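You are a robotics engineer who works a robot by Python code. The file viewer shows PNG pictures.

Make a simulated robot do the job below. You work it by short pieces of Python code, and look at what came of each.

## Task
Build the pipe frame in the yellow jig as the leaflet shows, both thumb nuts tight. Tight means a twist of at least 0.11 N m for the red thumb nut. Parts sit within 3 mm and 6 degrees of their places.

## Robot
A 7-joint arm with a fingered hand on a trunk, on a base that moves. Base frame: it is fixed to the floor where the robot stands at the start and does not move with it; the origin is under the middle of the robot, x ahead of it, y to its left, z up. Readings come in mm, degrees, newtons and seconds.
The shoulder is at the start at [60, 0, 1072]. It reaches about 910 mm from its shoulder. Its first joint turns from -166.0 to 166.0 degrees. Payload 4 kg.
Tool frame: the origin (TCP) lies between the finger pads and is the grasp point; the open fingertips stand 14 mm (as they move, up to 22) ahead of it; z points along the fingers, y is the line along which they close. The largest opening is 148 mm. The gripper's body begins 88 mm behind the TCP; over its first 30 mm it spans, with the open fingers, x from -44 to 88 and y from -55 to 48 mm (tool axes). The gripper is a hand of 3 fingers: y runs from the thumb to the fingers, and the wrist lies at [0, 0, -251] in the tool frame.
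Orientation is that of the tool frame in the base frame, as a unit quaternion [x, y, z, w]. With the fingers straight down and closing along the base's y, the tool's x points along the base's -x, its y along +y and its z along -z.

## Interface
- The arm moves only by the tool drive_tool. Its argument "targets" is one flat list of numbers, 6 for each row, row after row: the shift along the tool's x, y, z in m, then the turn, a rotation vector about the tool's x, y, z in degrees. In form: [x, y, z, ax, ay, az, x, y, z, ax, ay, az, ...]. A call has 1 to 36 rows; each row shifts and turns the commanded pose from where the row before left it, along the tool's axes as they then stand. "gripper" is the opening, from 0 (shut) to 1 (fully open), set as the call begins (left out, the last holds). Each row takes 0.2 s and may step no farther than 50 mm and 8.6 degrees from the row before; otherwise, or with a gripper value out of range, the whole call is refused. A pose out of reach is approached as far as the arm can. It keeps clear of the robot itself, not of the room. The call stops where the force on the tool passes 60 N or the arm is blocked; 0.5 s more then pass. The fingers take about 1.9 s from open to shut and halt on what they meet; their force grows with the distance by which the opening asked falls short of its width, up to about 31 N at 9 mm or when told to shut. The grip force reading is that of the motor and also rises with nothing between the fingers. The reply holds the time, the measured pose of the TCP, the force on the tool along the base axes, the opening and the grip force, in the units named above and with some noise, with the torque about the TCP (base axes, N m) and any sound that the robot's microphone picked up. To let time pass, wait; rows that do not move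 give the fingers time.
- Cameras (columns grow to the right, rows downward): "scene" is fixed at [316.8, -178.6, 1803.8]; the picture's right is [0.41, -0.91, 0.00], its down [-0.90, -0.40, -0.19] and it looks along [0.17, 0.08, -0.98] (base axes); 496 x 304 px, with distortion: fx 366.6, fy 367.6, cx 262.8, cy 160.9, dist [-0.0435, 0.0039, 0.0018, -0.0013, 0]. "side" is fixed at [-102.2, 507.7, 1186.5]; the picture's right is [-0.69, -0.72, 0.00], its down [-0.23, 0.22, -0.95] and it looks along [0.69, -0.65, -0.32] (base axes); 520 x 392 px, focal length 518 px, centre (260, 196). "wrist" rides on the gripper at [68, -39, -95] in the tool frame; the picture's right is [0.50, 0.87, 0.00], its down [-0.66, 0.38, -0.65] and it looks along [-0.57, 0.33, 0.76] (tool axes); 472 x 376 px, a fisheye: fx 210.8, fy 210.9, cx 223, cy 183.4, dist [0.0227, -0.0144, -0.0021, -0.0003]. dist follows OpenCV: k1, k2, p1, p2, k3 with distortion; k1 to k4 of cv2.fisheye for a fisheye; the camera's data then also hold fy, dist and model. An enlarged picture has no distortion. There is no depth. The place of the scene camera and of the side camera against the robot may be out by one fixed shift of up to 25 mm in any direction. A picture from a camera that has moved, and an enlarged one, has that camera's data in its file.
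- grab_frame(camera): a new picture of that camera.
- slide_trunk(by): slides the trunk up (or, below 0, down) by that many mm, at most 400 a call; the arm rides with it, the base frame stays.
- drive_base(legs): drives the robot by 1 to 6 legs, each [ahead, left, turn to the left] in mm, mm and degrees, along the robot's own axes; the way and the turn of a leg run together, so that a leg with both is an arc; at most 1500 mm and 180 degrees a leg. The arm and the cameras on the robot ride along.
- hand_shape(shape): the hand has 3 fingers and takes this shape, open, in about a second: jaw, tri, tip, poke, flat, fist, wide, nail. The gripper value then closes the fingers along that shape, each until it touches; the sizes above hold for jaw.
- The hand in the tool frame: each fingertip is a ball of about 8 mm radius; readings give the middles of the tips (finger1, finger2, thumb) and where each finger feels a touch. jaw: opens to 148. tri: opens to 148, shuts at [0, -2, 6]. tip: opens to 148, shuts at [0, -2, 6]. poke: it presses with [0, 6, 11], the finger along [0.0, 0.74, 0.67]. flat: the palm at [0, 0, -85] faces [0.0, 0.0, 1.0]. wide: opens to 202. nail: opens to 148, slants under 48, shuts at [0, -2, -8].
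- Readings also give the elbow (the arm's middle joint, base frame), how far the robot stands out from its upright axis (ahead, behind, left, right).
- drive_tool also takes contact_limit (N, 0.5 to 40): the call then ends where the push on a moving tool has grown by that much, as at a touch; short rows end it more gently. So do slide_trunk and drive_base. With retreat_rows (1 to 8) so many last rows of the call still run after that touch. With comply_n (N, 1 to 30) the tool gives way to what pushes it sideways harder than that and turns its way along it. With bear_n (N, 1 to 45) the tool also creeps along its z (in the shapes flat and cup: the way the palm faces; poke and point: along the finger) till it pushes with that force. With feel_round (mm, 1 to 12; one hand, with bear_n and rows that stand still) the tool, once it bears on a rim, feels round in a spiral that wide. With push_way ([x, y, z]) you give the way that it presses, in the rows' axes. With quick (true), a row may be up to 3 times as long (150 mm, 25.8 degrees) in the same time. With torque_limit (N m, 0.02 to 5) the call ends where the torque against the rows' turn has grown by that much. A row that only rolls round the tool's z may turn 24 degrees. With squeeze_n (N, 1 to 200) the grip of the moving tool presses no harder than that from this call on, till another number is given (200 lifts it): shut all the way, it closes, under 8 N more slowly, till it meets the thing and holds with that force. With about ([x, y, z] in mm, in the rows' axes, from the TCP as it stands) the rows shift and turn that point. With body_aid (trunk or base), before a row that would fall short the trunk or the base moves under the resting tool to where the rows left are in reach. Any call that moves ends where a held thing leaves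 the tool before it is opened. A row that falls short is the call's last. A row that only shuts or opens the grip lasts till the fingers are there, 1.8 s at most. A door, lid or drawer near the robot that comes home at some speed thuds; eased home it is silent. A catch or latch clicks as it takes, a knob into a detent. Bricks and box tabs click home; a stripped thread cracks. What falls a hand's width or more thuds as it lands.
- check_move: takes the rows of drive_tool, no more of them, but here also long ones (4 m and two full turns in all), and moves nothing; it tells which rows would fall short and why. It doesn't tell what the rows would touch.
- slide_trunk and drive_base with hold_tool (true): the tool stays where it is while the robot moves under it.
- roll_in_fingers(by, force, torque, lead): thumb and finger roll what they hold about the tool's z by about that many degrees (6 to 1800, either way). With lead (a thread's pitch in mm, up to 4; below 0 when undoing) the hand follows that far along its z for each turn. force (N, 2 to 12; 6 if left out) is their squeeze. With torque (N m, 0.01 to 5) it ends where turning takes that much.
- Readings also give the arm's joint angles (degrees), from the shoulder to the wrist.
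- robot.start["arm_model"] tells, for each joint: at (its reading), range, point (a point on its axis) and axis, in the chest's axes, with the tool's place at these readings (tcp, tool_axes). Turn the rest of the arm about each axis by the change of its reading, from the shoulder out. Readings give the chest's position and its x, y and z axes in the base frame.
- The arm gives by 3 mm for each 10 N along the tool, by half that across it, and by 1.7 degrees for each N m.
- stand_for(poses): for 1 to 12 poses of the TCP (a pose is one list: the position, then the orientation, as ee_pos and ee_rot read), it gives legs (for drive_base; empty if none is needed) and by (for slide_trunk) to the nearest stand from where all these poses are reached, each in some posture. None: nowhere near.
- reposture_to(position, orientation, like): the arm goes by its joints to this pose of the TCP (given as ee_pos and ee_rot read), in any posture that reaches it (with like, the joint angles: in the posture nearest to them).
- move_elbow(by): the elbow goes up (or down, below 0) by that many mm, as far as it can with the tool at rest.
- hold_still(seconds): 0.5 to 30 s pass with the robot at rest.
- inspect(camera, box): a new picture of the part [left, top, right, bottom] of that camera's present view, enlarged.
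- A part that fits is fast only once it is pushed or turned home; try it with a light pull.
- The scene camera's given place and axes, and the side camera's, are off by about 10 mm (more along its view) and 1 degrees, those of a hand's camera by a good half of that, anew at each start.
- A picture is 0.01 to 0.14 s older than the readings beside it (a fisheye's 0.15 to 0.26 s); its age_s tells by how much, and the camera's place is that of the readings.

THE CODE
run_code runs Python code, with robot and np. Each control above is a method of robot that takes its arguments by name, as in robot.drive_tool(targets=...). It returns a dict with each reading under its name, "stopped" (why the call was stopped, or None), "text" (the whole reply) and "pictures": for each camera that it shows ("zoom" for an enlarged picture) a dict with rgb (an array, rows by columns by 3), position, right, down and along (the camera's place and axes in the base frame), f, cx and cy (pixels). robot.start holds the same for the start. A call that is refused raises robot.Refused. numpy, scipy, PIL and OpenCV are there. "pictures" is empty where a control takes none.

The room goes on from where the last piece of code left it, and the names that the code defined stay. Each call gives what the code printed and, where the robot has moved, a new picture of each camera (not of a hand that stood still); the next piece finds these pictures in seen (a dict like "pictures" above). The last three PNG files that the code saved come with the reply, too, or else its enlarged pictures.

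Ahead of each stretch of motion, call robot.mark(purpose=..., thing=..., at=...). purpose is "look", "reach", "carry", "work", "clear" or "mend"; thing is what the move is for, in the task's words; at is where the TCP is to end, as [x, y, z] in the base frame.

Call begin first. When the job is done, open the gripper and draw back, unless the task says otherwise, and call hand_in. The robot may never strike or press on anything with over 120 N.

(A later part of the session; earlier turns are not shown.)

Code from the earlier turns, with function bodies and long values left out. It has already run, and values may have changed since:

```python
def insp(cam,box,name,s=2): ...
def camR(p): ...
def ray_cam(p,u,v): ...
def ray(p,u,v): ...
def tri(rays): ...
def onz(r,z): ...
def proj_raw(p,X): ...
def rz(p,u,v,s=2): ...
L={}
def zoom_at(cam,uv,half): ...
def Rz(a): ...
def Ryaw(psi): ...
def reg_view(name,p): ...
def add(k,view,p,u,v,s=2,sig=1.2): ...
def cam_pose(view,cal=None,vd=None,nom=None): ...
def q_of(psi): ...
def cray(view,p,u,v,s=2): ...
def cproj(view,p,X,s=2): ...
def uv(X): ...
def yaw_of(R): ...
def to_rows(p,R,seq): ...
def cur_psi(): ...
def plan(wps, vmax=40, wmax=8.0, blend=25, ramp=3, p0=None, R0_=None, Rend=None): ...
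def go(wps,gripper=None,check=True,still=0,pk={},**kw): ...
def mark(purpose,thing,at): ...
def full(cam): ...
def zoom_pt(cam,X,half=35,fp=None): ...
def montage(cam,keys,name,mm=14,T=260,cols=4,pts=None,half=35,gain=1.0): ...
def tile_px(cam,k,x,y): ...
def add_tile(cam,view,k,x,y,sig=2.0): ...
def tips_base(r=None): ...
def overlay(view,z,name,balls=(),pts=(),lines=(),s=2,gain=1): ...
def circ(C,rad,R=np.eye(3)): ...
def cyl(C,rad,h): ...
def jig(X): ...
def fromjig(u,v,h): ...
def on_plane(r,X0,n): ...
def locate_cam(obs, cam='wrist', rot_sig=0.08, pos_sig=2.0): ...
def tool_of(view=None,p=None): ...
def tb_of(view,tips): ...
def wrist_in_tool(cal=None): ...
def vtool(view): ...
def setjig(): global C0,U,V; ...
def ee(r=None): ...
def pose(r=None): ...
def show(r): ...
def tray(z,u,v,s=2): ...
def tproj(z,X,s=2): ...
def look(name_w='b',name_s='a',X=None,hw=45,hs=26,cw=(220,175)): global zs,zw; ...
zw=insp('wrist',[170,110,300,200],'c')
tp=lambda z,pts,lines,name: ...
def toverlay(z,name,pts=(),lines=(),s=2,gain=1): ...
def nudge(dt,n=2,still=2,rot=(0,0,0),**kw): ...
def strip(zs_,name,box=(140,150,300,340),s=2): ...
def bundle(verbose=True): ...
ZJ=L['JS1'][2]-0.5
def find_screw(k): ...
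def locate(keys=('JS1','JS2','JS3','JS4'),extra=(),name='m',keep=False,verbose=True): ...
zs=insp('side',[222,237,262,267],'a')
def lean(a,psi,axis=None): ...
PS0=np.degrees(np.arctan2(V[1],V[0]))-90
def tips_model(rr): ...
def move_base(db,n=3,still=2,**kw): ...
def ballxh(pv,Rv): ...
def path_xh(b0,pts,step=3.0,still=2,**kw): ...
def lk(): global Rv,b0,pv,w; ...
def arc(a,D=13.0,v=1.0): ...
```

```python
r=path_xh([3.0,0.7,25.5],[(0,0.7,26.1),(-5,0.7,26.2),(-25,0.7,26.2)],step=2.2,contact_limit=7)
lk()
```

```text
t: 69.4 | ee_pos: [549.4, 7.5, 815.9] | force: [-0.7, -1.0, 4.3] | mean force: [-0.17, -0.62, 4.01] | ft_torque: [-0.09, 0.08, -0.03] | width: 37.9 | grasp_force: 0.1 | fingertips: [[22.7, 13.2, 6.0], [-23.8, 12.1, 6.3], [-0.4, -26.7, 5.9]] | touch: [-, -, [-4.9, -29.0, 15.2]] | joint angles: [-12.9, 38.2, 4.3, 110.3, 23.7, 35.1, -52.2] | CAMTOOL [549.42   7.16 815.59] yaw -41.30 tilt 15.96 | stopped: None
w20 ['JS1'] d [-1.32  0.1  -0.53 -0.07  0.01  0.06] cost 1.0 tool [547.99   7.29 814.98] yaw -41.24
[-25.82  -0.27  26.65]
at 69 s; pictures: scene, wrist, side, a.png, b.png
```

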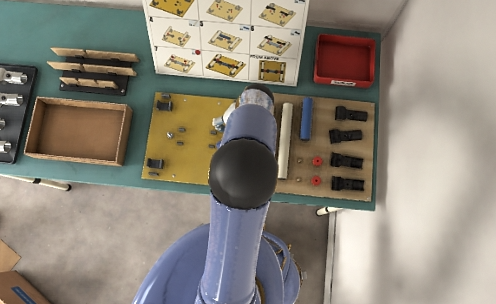

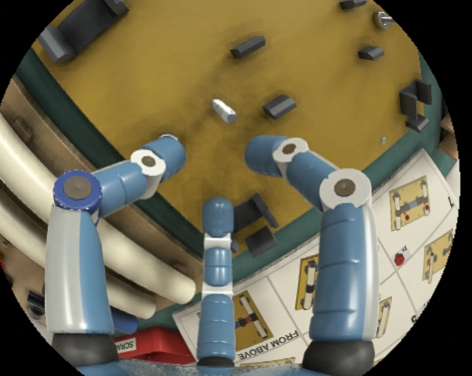

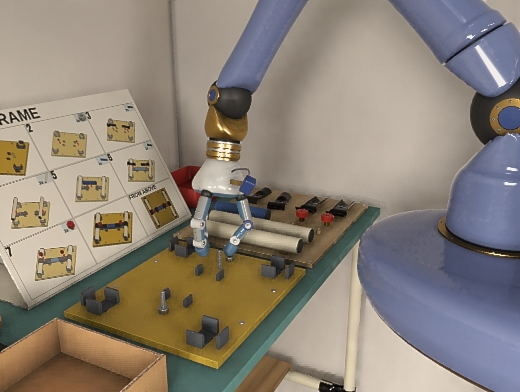

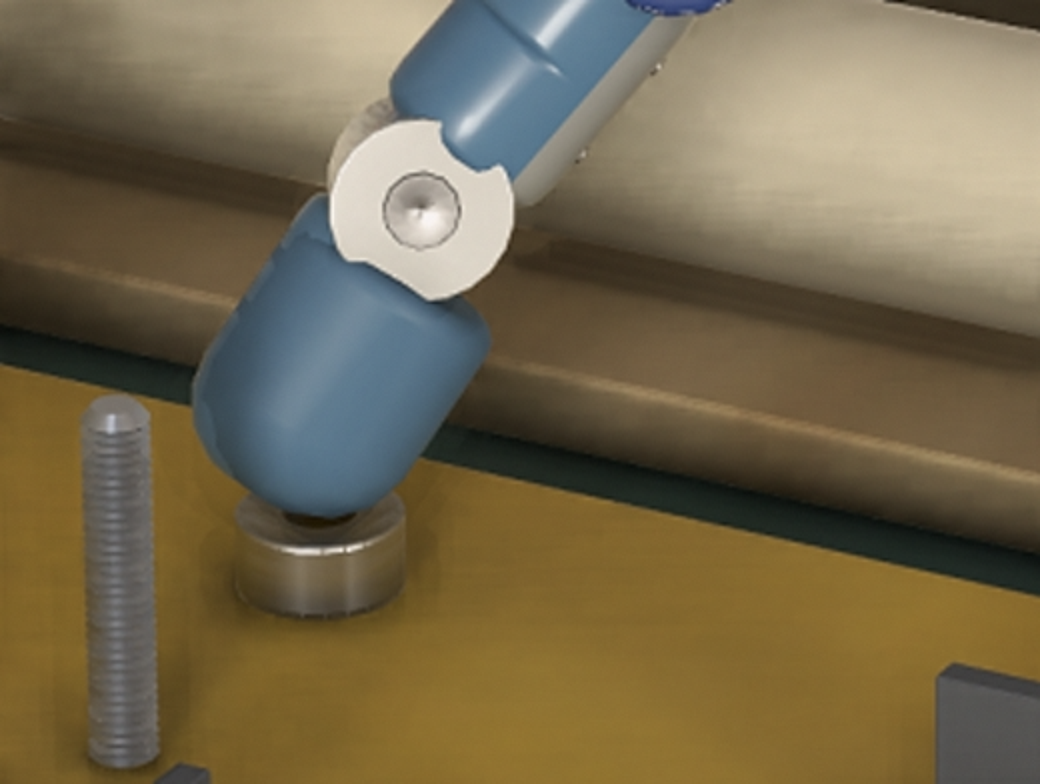

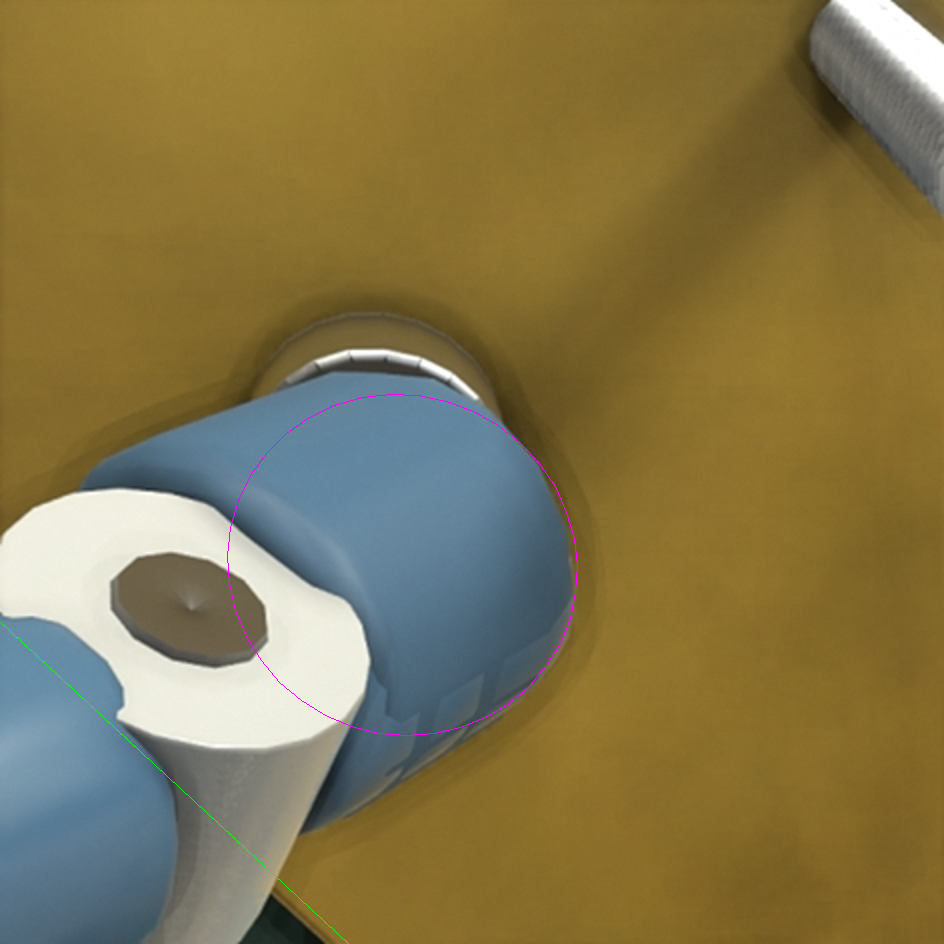

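```python
SP=onz(cray('side',zs,321,590),ZJ); print(uv(SP))
p,R=pose()
mark('mend','fallen spacer',SP+[0,0,60])
r=go([(p+[0,0,25],PS0+25),(SP+[0,0,68],PS0-30)],pk=dict(blend=15,vmax=14,ramp=2))
show(robot.hand_shape(shape='nail'))
r=go([(SP+[0,0,38],PS0-30)],gripper=26/148,still=6,pk=dict(vmax=6,ramp=2))
look(X=SP+[0,0,30],hs=42,hw=65,cw=(220,175))
```

```text
[182.04 492.29 789.75]
10 rows
t: 71.9 | ee_pos: [525.0, -10.3, 856.9] | force: [0.6, 0.2, -0.4] | ft_torque: [0.01, -0.02, -0.03] | width: 38.7 | grasp_force: 0.1 | fingertips: [[22.7, 13.2, 6.0], [-23.8, 12.1, 6.3], [-0.4, -26.7, 5.9]] | joint angles: [-43.1, 29.7, -22.4, 116.9, 19.5, 36.5, 18.5] | CAMTOOL [523.51 -10.8  855.76] yaw -100.87 tilt 0.69 | stopped: None
t: 72.8 | ee_pos: [525.2, -10.2, 856.8] | force: [0.2, 0.2, 0.1] | ft_torque: [0.01, 0.0, 0.02] | width: 141.0 | grasp_force: 0.0 | fingertips: [[69.8, 40.8, 6.6], [-69.8, 40.2, 7.2], [0.7, -81.6, 6.5]] | joint angles: [-43.0, 29.8, -22.3, 116.8, 19.5, 36.5, 18.3] | CAMTOOL [523.76 -10.76 855.67] yaw -100.72 tilt 0.67 | stopped: None
12 rows
t: 75.6 | ee_pos: [525.8, -10.5, 830.1] | force: [0.2, -0.5, 0.5] | mean force: [0.15, -0.14, -0.03] | ft_torque: [0.01, -0.01, 0.02] | width: 26.7 | grasp_force: 0.0 | fingertips: [[18.2, 9.9, -8.0], [-17.9, 9.2, -7.9], [0.6, -21.6, -7.5]] | joint angles: [-42.4, 33.6, -21.0, 116.9, 20.6, 32.7, 17.9] | CAMTOOL [525.11 -11.16 828.14] yaw -100.77 tilt 0.55 | stopped: None
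at 76 s; pictures: scene, wrist, side, b.png, a.png
```

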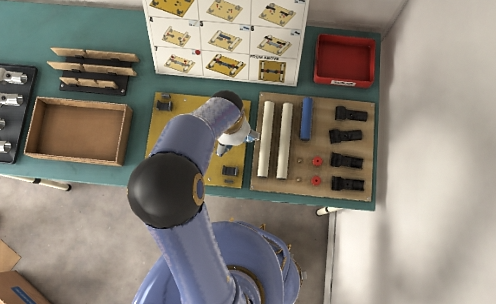

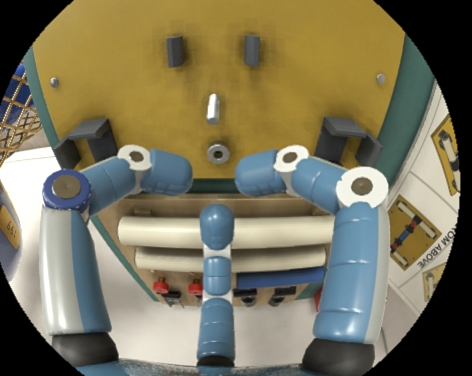

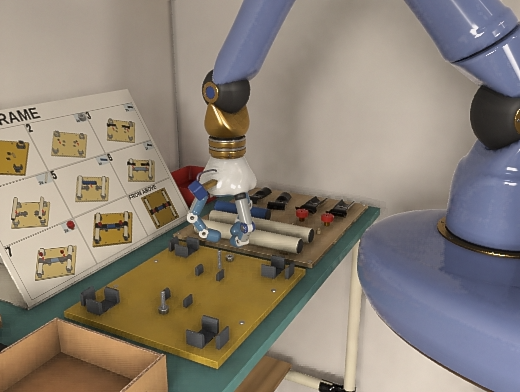

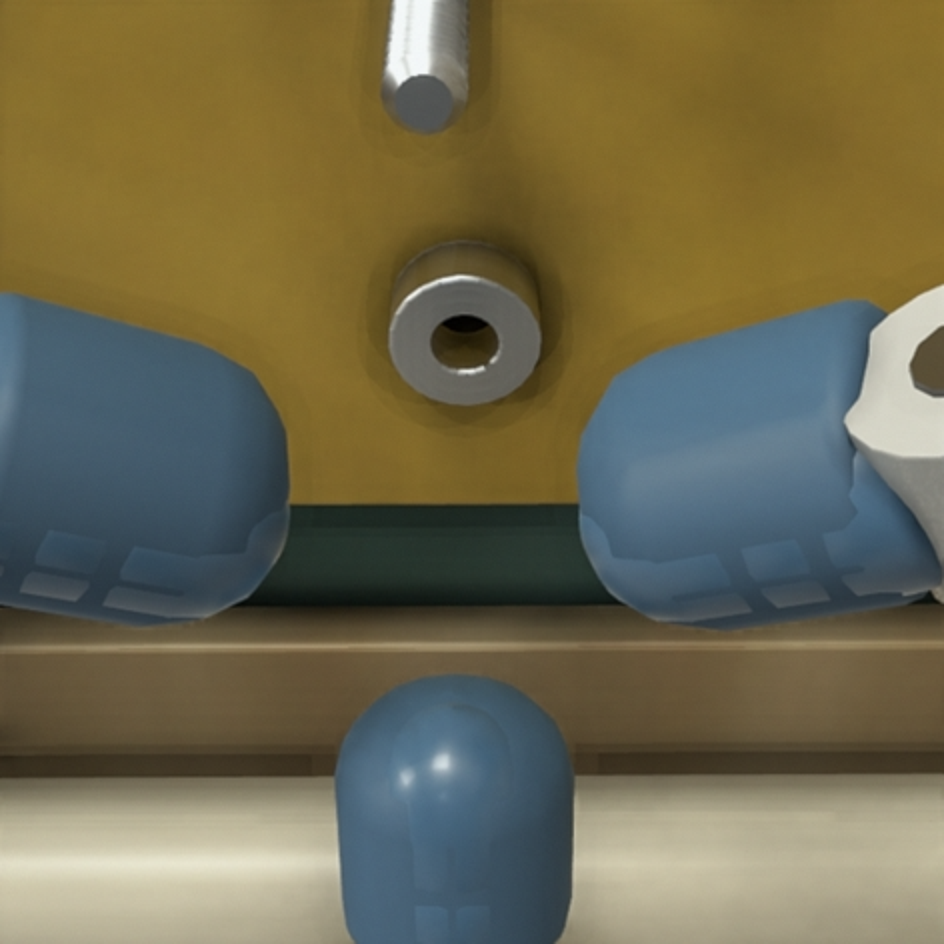

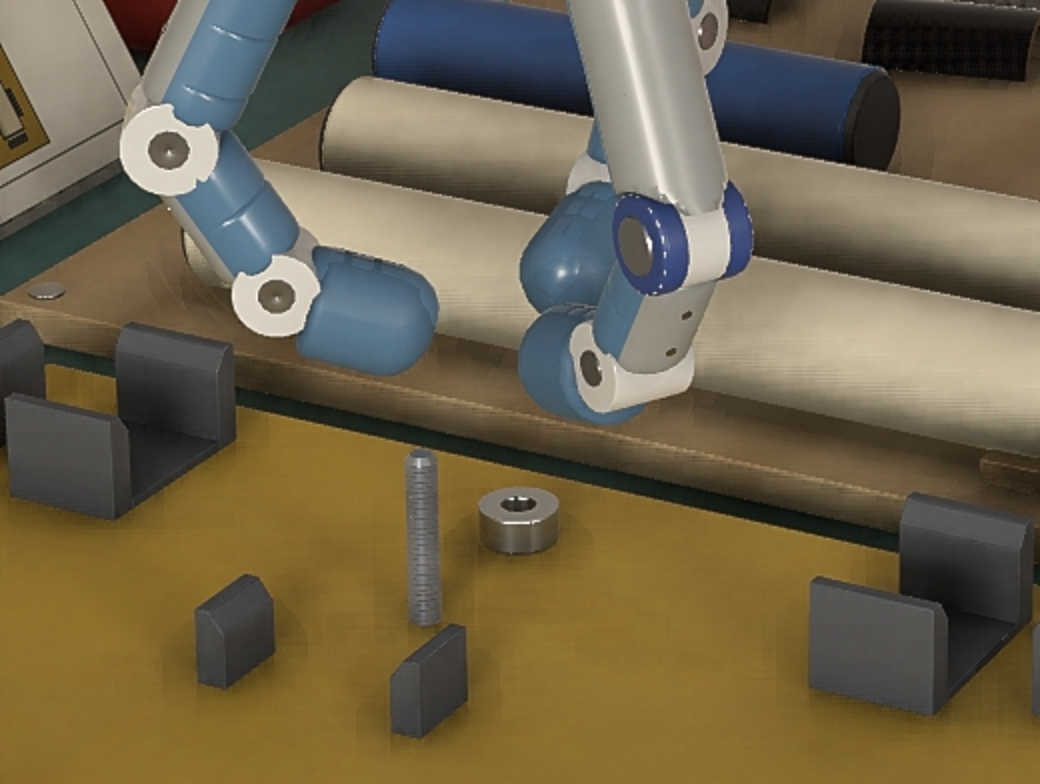

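```python
montage('wrist',['SR'],'m',mm=12)
w,pv,Rv=locate(extra=[('SR',zw,424,103)],keep=True)
X,e=tri([cray(w,zw,465,341),cray('side',zs,519,502)]); print(uv(X),e, uv(onz(cray(w,zw,465,341),ZJ+6.7)))
bundle(); ZJ=L['JS1'][2]-0.5;ZB=L['BS1'][2]-0.5;setjig()
pv,Rv=vtool(w); SP=onz(cray(w,zw,465,341),ZJ+6.7); print(SP,pv)
d=pv-pose()[0]
r=go([(SP-d+[0,0,14],PS0-30),(SP-d+[0,0,4.5],PS0-30)],still=2,pk=dict(vmax=6,ramp=2,blend=5),contact_limit=3)
look(X=SP+[0,0,5],hs=26,hw=45,cw=(220,180))
w,pv,Rv=locate(); print(Rv.T@(SP-pv))
```

```text
w21 ['JS2', 'JS4', 'SR'] d [-0.82  0.62 -0.34 -0.   -0.08 -0.01] cost 1.0 tool [524.43 -10.49 827.79] yaw -100.72
[183.54 493.08 796.89] [np.float64(0.15304416743915691), np.float64(0.1530441674389364)] [183.69 493.17 796.45]
scene [ 4.35 -2.85 -1.15 -0.31 -0.3   0.49]
side [ 8.5   4.28 -6.51  0.1  -0.2  -0.09]
wrist [ 3.74 -3.62  8.84  0.44  0.18 -0.28]
w2 [-0.08 -0.9   0.33 -0.03  0.01 -0.1 ]
w3 [ 0.21  0.25  0.    0.03 -0.01  0.03]
w4 [-0.07  0.53 -0.15 -0.01 -0.    0.01]
w5 [ 0.86 -0.27  1.41  0.11 -0.09 -0.  ]
w9 [-0.89  0.79 -1.13 -0.05 -0.09 -0.01]
w21 [-0.28  0.34  0.   -0.01 -0.04  0.01]
{'N1': [567.1, -243.8, 808.5], 'N2': [515.1, -261.5, 808.5], 'P1': [551.9, -199.5, 801.4], 'P2': [499.9, -217.3, 801.4], 'SL': [463.2, 164.7, 822.1], 'SR': [512.9, 21.0, 822.2]}
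rms 0.4406461787454818 [('H4', 'scene', 1.3), ('H2', 'scene', 1.2), ('BS3', 'scene', 1.2), ('BS1', 'side', 1.1), ('P1', 'scene', 0.8)]
[526.67 -12.78 796.5 ] [524.9  -10.79 828.14]
8 rows
t: 77.4 | ee_pos: [527.2, -13.0, 803.5] | force: [0.3, -0.8, -0.3] | mean force: [-0.02, -0.18, -0.1] | ft_torque: [0.01, -0.02, 0.01] | width: 26.8 | grasp_force: 0.0 | fingertips: [[18.2, 9.9, -8.0], [-17.9, 9.2, -7.9], [0.6, -21.6, -7.5]] | joint angles: [-39.7, 37.3, -18.5, 116.3, 22.7, 30.0, 16.0] | CAMTOOL [525.65 -13.1  801.02] yaw -101.24 tilt 0.32 | stopped: None
w22 ['JS2', 'JS4'] d [ 0.48 -0.21  0.66  0.02 -0.05  0.02] cost 0.4 tool [526.23 -13.3  801.69] yaw -101.20
[0.61 0.35 5.19]
at 77 s; pictures: scene, wrist, side, b.png, a.png
```

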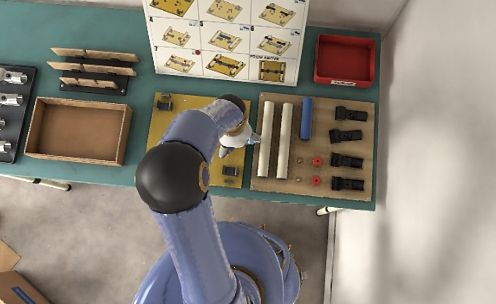

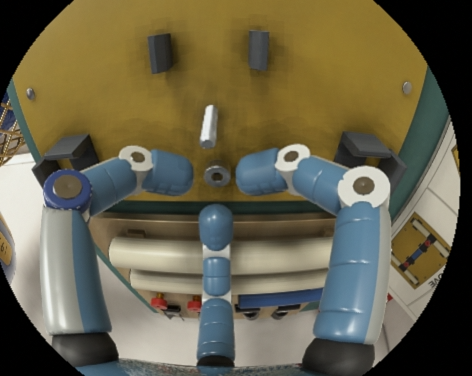

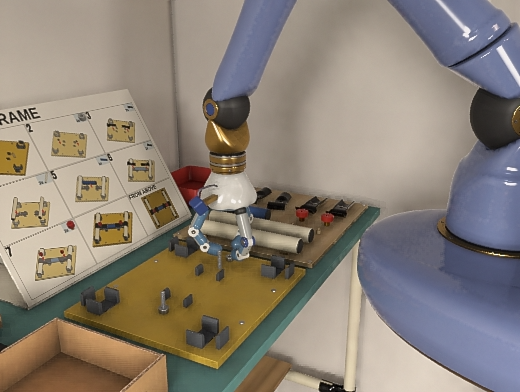

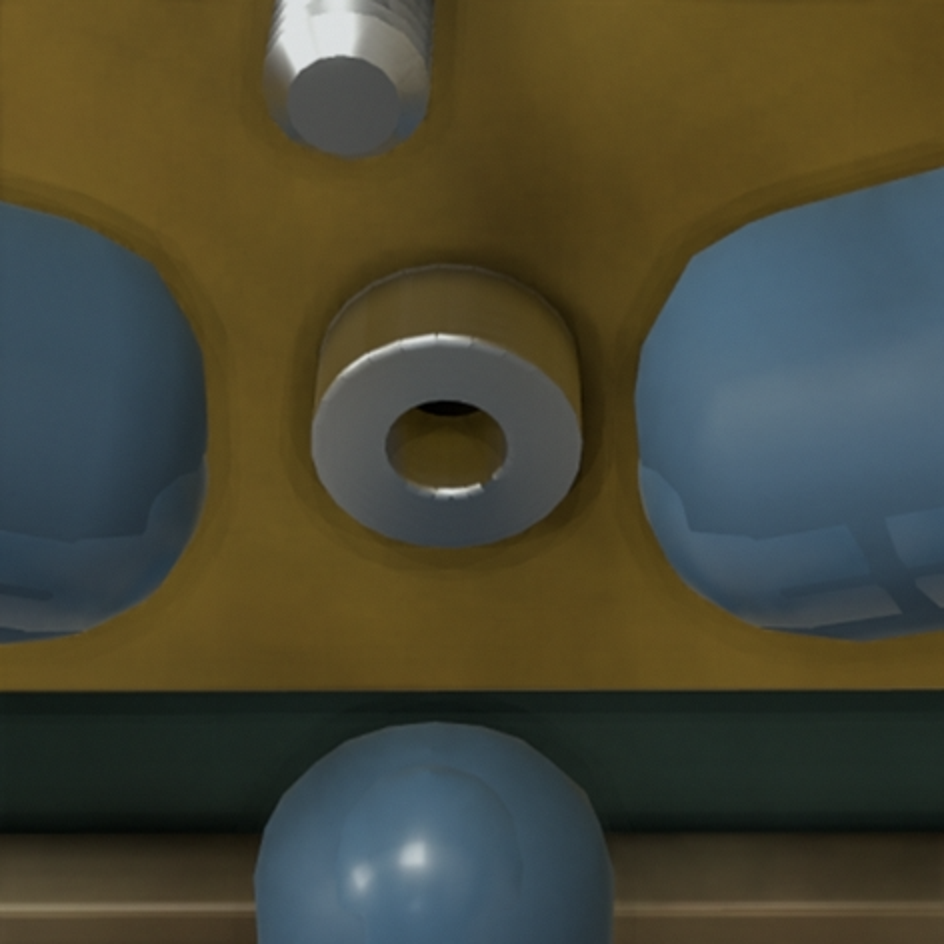

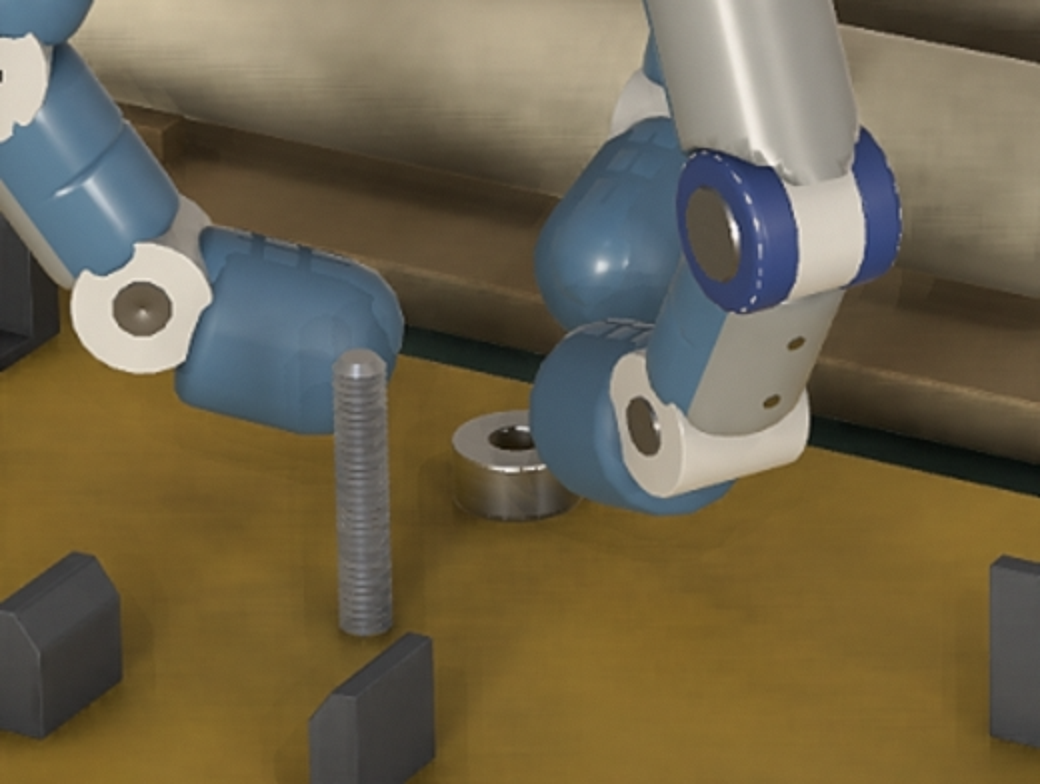

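```python
r=nudge([0.5,0.3,13],n=8,still=0,contact_limit=3)
w,pv,Rv=locate(); print(Rv.T@(SP-pv))
r=show(robot.drive_tool(targets=[0]*6*3,gripper=0,squeeze_n=5,bear_n=3))
look(X=SP+[0,0,3],hs=22,hw=45,cw=(220,190))
```

```text
t: 79.4 | ee_pos: [527.7, -10.9, 790.5] | force: [-0.2, -0.2, -0.3] | ft_torque: [-0.01, 0.0, 0.0] | width: 26.8 | grasp_force: 0.0 | fingertips: [[18.2, 9.9, -8.0], [-17.9, 9.2, -7.9], [0.6, -21.6, -7.5]] | joint angles: [-39.7, 39.4, -18.5, 115.9, 24.9, 28.7, 14.2] | CAMTOOL [525.35 -11.22 788.51] yaw -101.26 tilt 0.37 | stopped: None
w23 ['JS2', 'JS4'] d [ 1.61 -1.47  2.11  0.04 -0.06  0.01] cost 3.1 tool [527.09 -12.71 790.67] yaw -101.21
[-0.17 -0.43 -5.83]
t: 81.8 | ee_pos: [527.7, -10.5, 789.8] | force: [-0.2, -1.2, 2.9] | mean force: [-0.03, -0.39, 2.92] | ft_torque: [-0.02, -0.01, -0.01] | width: 11.2 | grasp_force: 4.6 | fingertips: [[11.3, 6.0, -9.0], [-11.4, 6.1, -8.7], [-0.1, -12.4, -8.7]] | touch: [[5.6, 5.2, -5.3], [-6.8, 4.4, -7.7], [-0.8, -7.0, -7.0]] | joint angles: [-39.7, 39.5, -18.5, 115.9, 24.9, 28.6, 14.2] | CAMTOOL [527.45 -13.32 787.96] yaw -101.27 tilt 0.28 | stopped: None
at 82 s; pictures: scene, wrist, side, b.png, a.png
```

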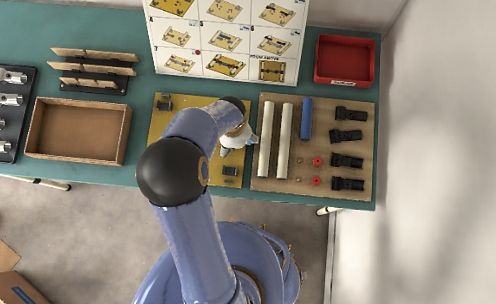

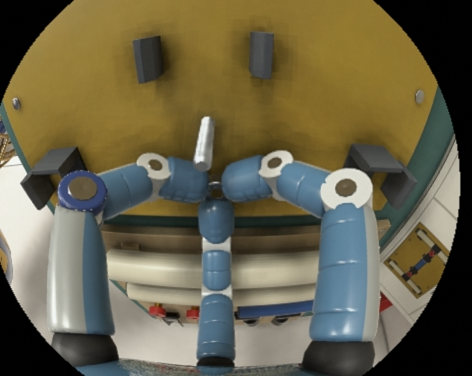

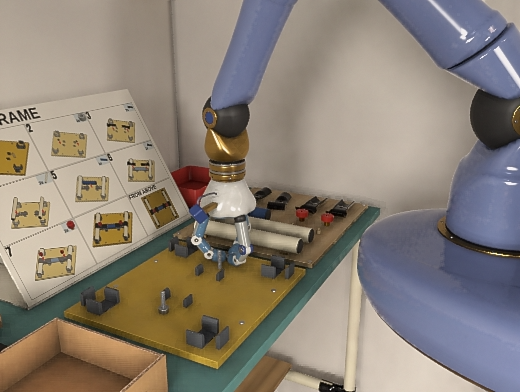

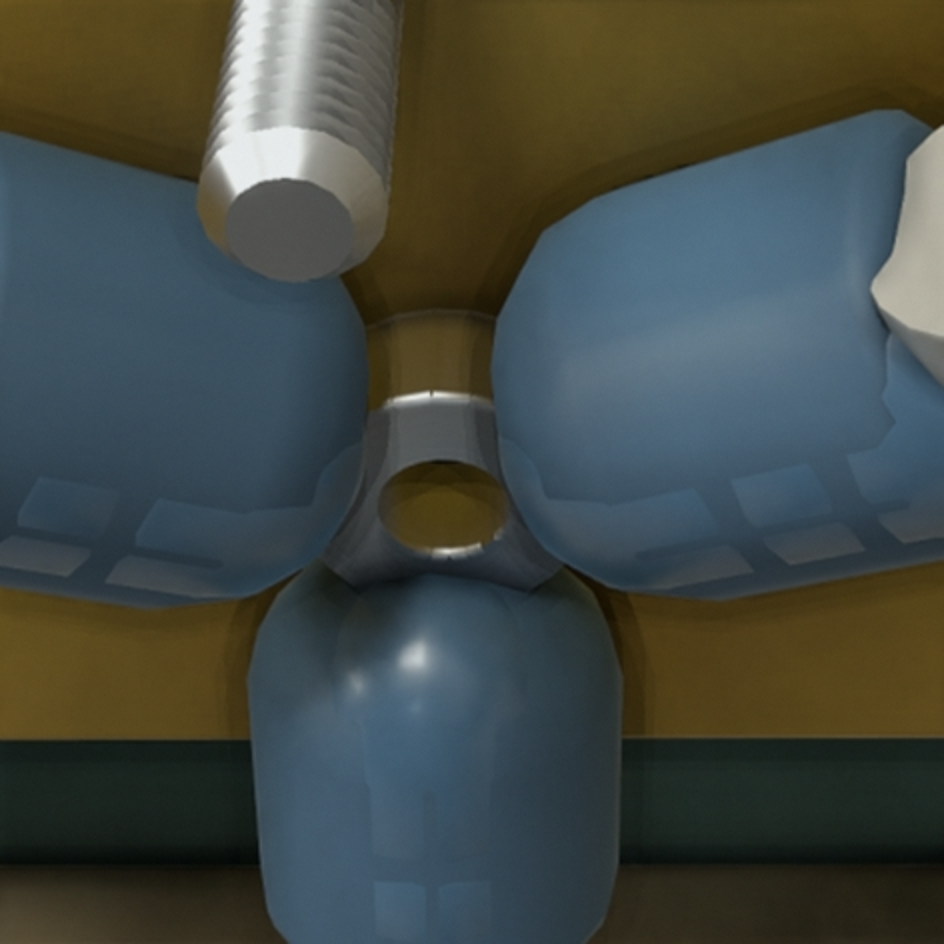

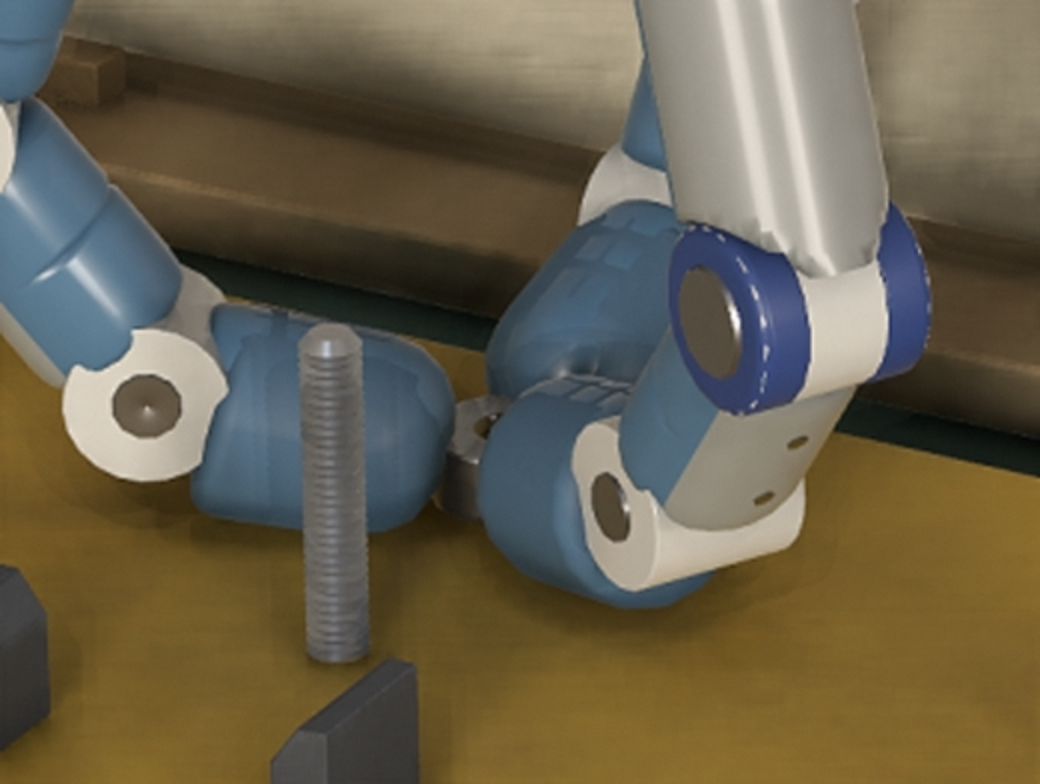

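```python
zw_a=zw
r=nudge([0,0,-8],n=2,still=3)
look(X=SP+[0,0,8],hs=22,hw=45,cw=(220,190))
strip([zw_a,zw],'c',box=(140,130,300,320))
```

```text
t: 82.9 | ee_pos: [528.1, -12.3, 797.7] | force: [0.2, 0.2, -1.1] | mean force: [0.16, 0.17, -0.16] | ft_torque: [0.01, -0.01, 0.01] | width: 10.5 | grasp_force: 5.1 | fingertips: [[11.3, 6.0, -9.0], [-11.4, 6.1, -8.7], [-0.1, -12.4, -8.7]] | touch: [[6.0, 4.9, -1.4], [-5.1, 5.9, -2.4], [0.4, -7.1, -2.0]] | joint angles: [-40.0, 38.4, -19.0, 116.1, 24.4, 29.5, 14.5] | CAMTOOL [527.01 -13.01 795.32] yaw -101.23 tilt 0.36 | stopped: None
at 83 s; pictures: scene, wrist, side, b.png, a.png, c.png
```

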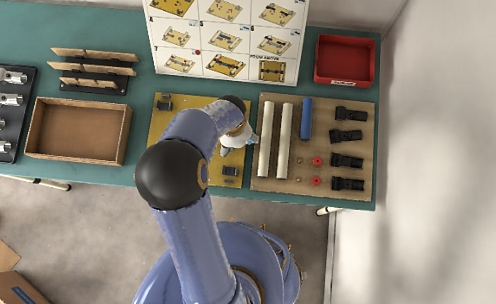

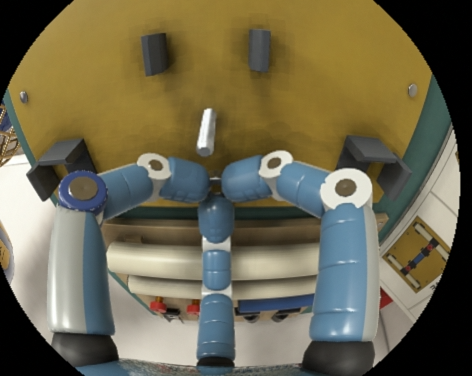

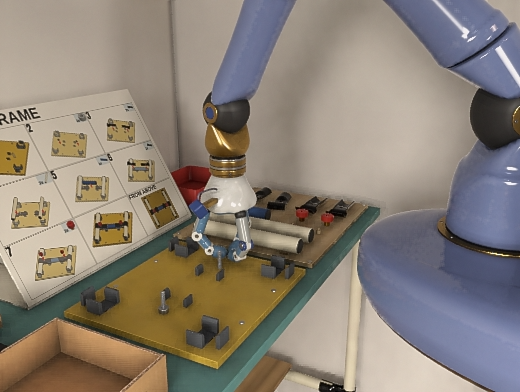

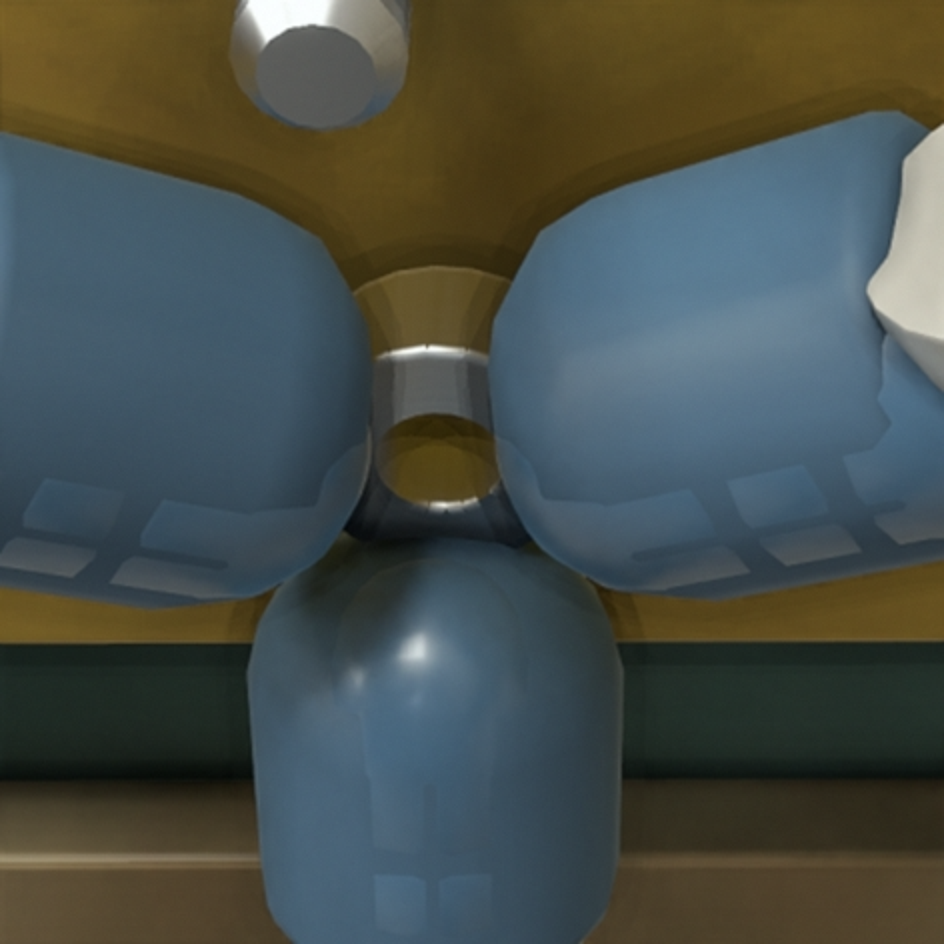

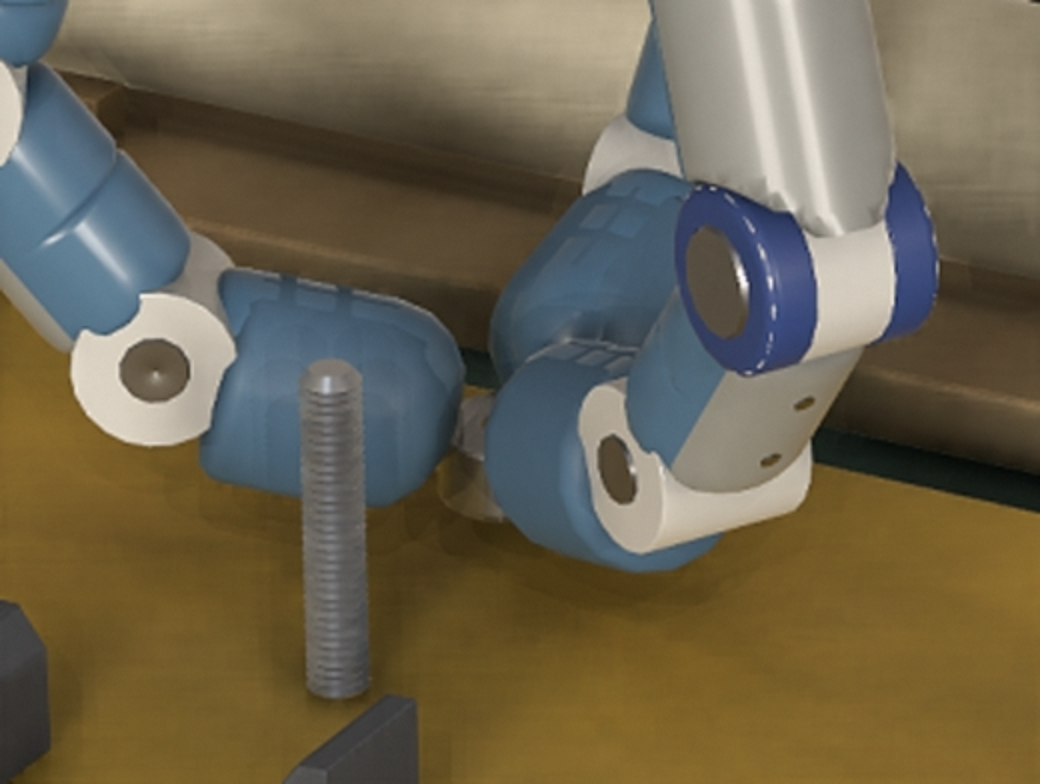

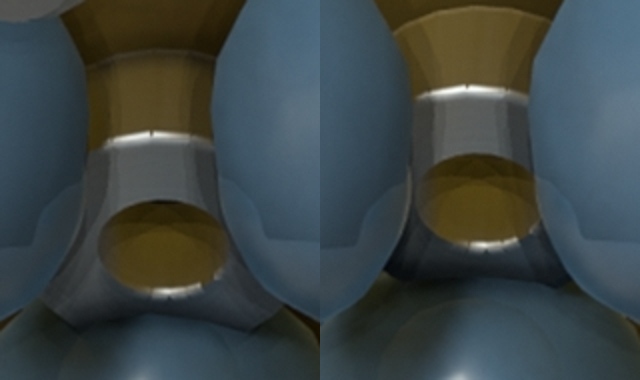

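```python
zw_b=zw
r=show(robot.hold_still(seconds=1.5))
look(X=SP+[0,0,8],hs=22,hw=45,cw=(220,190))
strip([zw_a,zw_b,zw],'c',box=(140,130,300,320))
import os; os.remove('a.png'); os.remove('b.png')
```

```text
t: 84.4 | ee_pos: [528.2, -12.3, 797.6] | force: [0.0, -0.7, -0.7] | mean force: [0.02, -0.07, -0.18] | ft_torque: [-0.04, 0.01, 0.02] | width: 10.4 | grasp_force: 5.0 | fingertips: [[12.0, 5.9, -8.5], [-11.4, 6.1, -8.7], [-0.1, -12.4, -8.7]] | touch: [[6.2, 5.3, -1.9], [-5.7, 5.5, -2.4], [-0.5, -6.9, -2.2]] | joint angles: [-40.0, 38.5, -19.0, 116.1, 24.4, 29.5, 14.5] | CAMTOOL [527.03 -13.02 795.23] yaw -101.22 tilt 0.36 | stopped: None
at 84 s; pictures: scene, wrist, side, c.png
```

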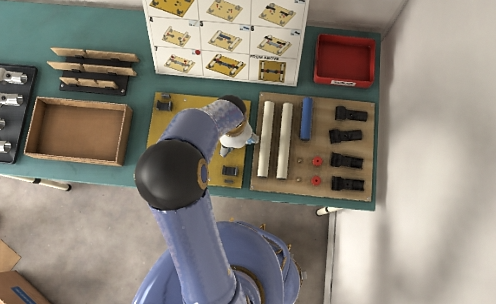

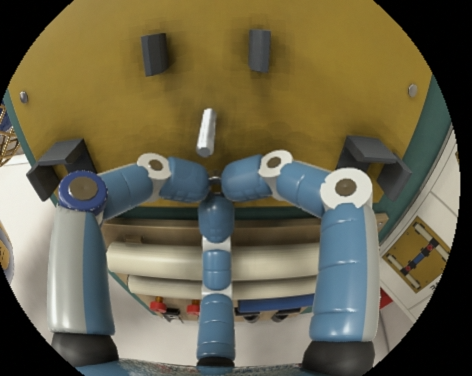

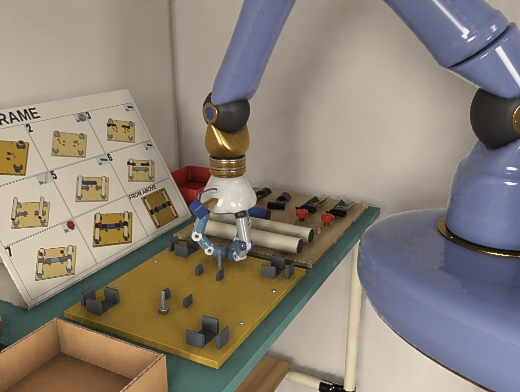

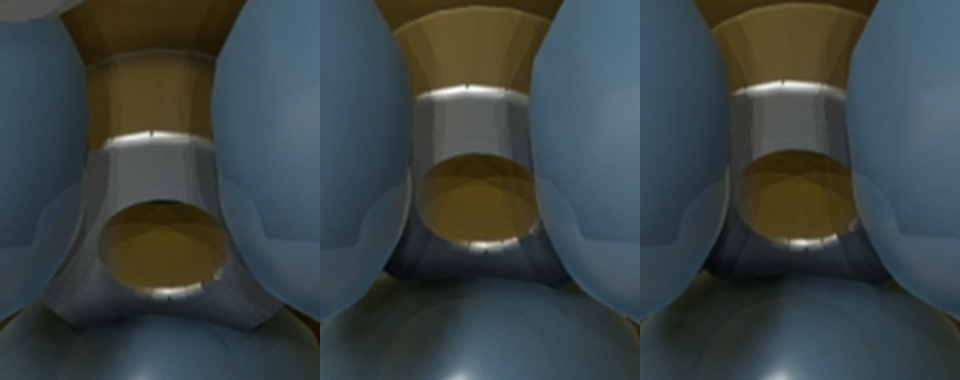

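```python
p,R=pose()
H=L['SR']+[0,0,10+3]
mark('carry','first spacer',L['SR']+[0,0,-10])
zw_b=zw
r=go([([p[0],p[1],H[2]+1],PS0-30),(H,PS0-30)],still=2,pk=dict(blend=12,vmax=12,ramp=2))
look(X=L['SR']+[0,0,8],hs=22,hw=45,cw=(220,190))
w,pv,Rv=locate(); print(Rv.T@(L['SR']-pv))
```

```text
10 rows
t: 86.7 | ee_pos: [514.1, 22.6, 838.1] | force: [0.1, 1.0, -0.3] | mean force: [-0.07, 0.28, 0.11] | ft_torque: [-0.03, 0.0, -0.05] | width: 10.4 | grasp_force: 5.2 | fingertips: [[12.0, 5.9, -8.5], [-11.4, 6.1, -8.7], [-0.1, -12.4, -8.7]] | touch: [[5.6, 6.0, -1.7], [-4.7, 6.1, -2.3], [-1.1, -7.4, -2.0]] | joint angles: [-46.9, 32.9, -21.4, 116.1, 21.4, 34.4, 21.6] | CAMTOOL [513.    21.87 837.19] yaw -100.74 tilt 0.52 | stopped: None
w24 ['JS2', 'JS4'] d [ 0.2  -1.15 -0.25  0.04 -0.02  0.06] cost 0.7 tool [513.25  20.67 836.99] yaw -100.68
[ 0.13 -0.42 14.82]
at 87 s; pictures: scene, wrist, side, b.png, a.png
```

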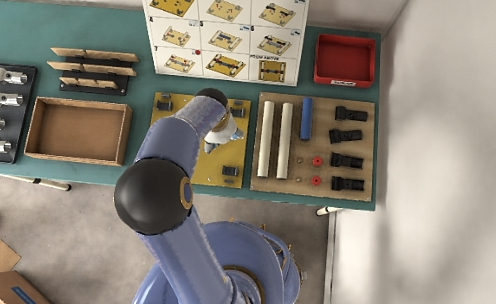

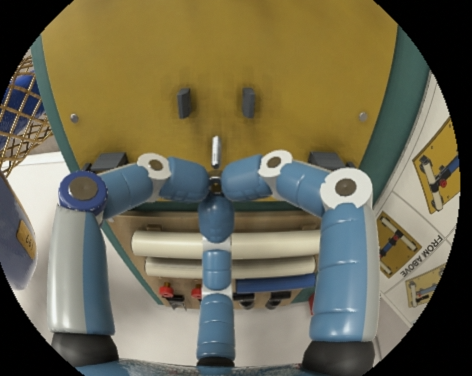

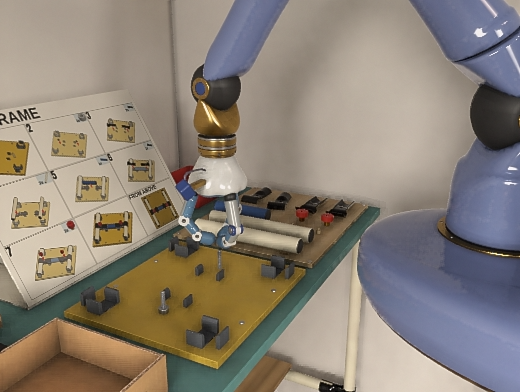

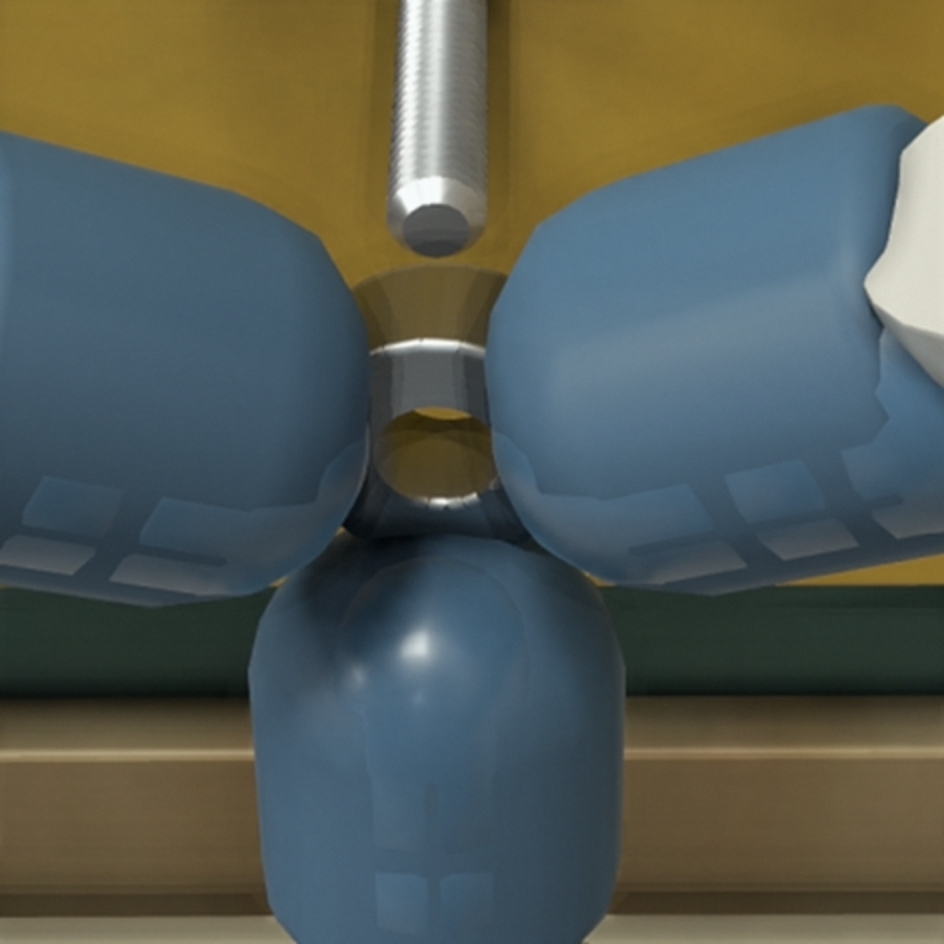

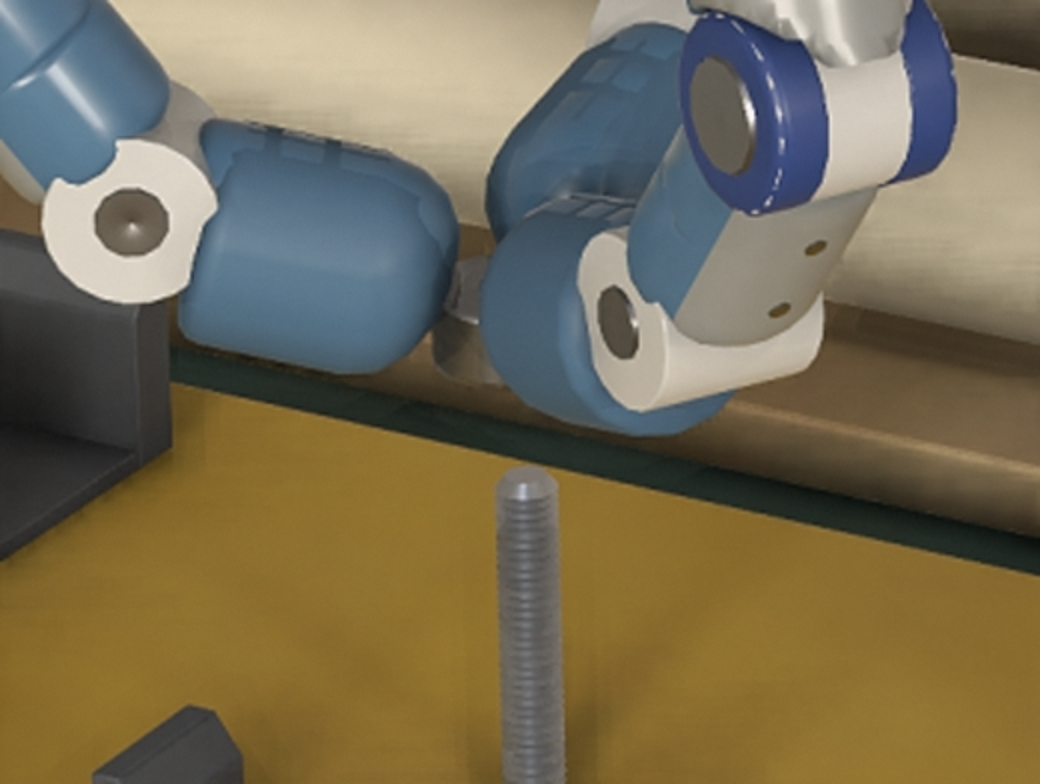

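```python
w,pv,Rv=locate(extra=[('SR',zw,436,230)]); st=Rv.T@(L['SR']-pv); print('stud',st)
for zz in(-4.5,-3.7,-3): print(onz(tray(zw,440,457),zz))
hole=onz(tray(zw,440,457),-3.7)
Hb=pv+Rv@hole; dd=L['SR']-Hb; print(dd)
dd[2]=-(st[2]-3-2)
r=move_base(dd,n=3,still=2)
look(X=L['SR']+[0,0,3],hs=22,hw=45,cw=(220,190))
w,pv,Rv=locate(); print(Rv.T@(L['SR']-pv))
overlay(w,zw,'b',lines=[circ(L['SR']-[0,0,1.3],3),circ(L['SR']-[0,0,32.5],3),circ(L['SR']+[0,0,8.7],3.3)])
```

```text
w25 ['JS2', 'JS4', 'SR'] d [ 0.1  -1.24 -0.19  0.03 -0.04  0.05] cost 0.8 tool [513.19  20.61 837.03] yaw -100.68
stud [ 0.2  -0.37 14.86]
[ 0.34  0.28 -4.5 ]
[-0.31  0.62 -3.7 ]
[-0.89  0.92 -3.  ]
[ -0.86   0.84 -18.56]
t: 87.7 | ee_pos: [513.5, 23.1, 827.1] | force: [-0.5, -0.2, -0.2] | mean force: [0.17, -0.08, -0.63] | ft_torque: [0.0, -0.01, -0.04] | width: 10.6 | grasp_force: 4.4 | fingertips: [[11.4, 5.7, -9.3], [-11.2, 6.1, -8.3], [-0.2, -12.9, -8.1]] | touch: [[5.2, 5.0, -1.6], [-5.4, 5.6, -1.9], [-0.7, -7.6, -2.4]] | joint angles: [-46.2, 34.3, -20.5, 116.0, 22.2, 33.0, 20.9] | CAMTOOL [512.28  22.4  825.69] yaw -100.66 tilt 0.51 | stopped: None
w26 ['JS2', 'JS4'] d [ 0.07 -0.68  0.92  0.04  0.    0.02] cost 0.6 tool [512.36  21.65 826.66] yaw -100.65
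[-0.58  0.63  4.49]
at 88 s; pictures: scene, wrist, side, a.png, b.png
```

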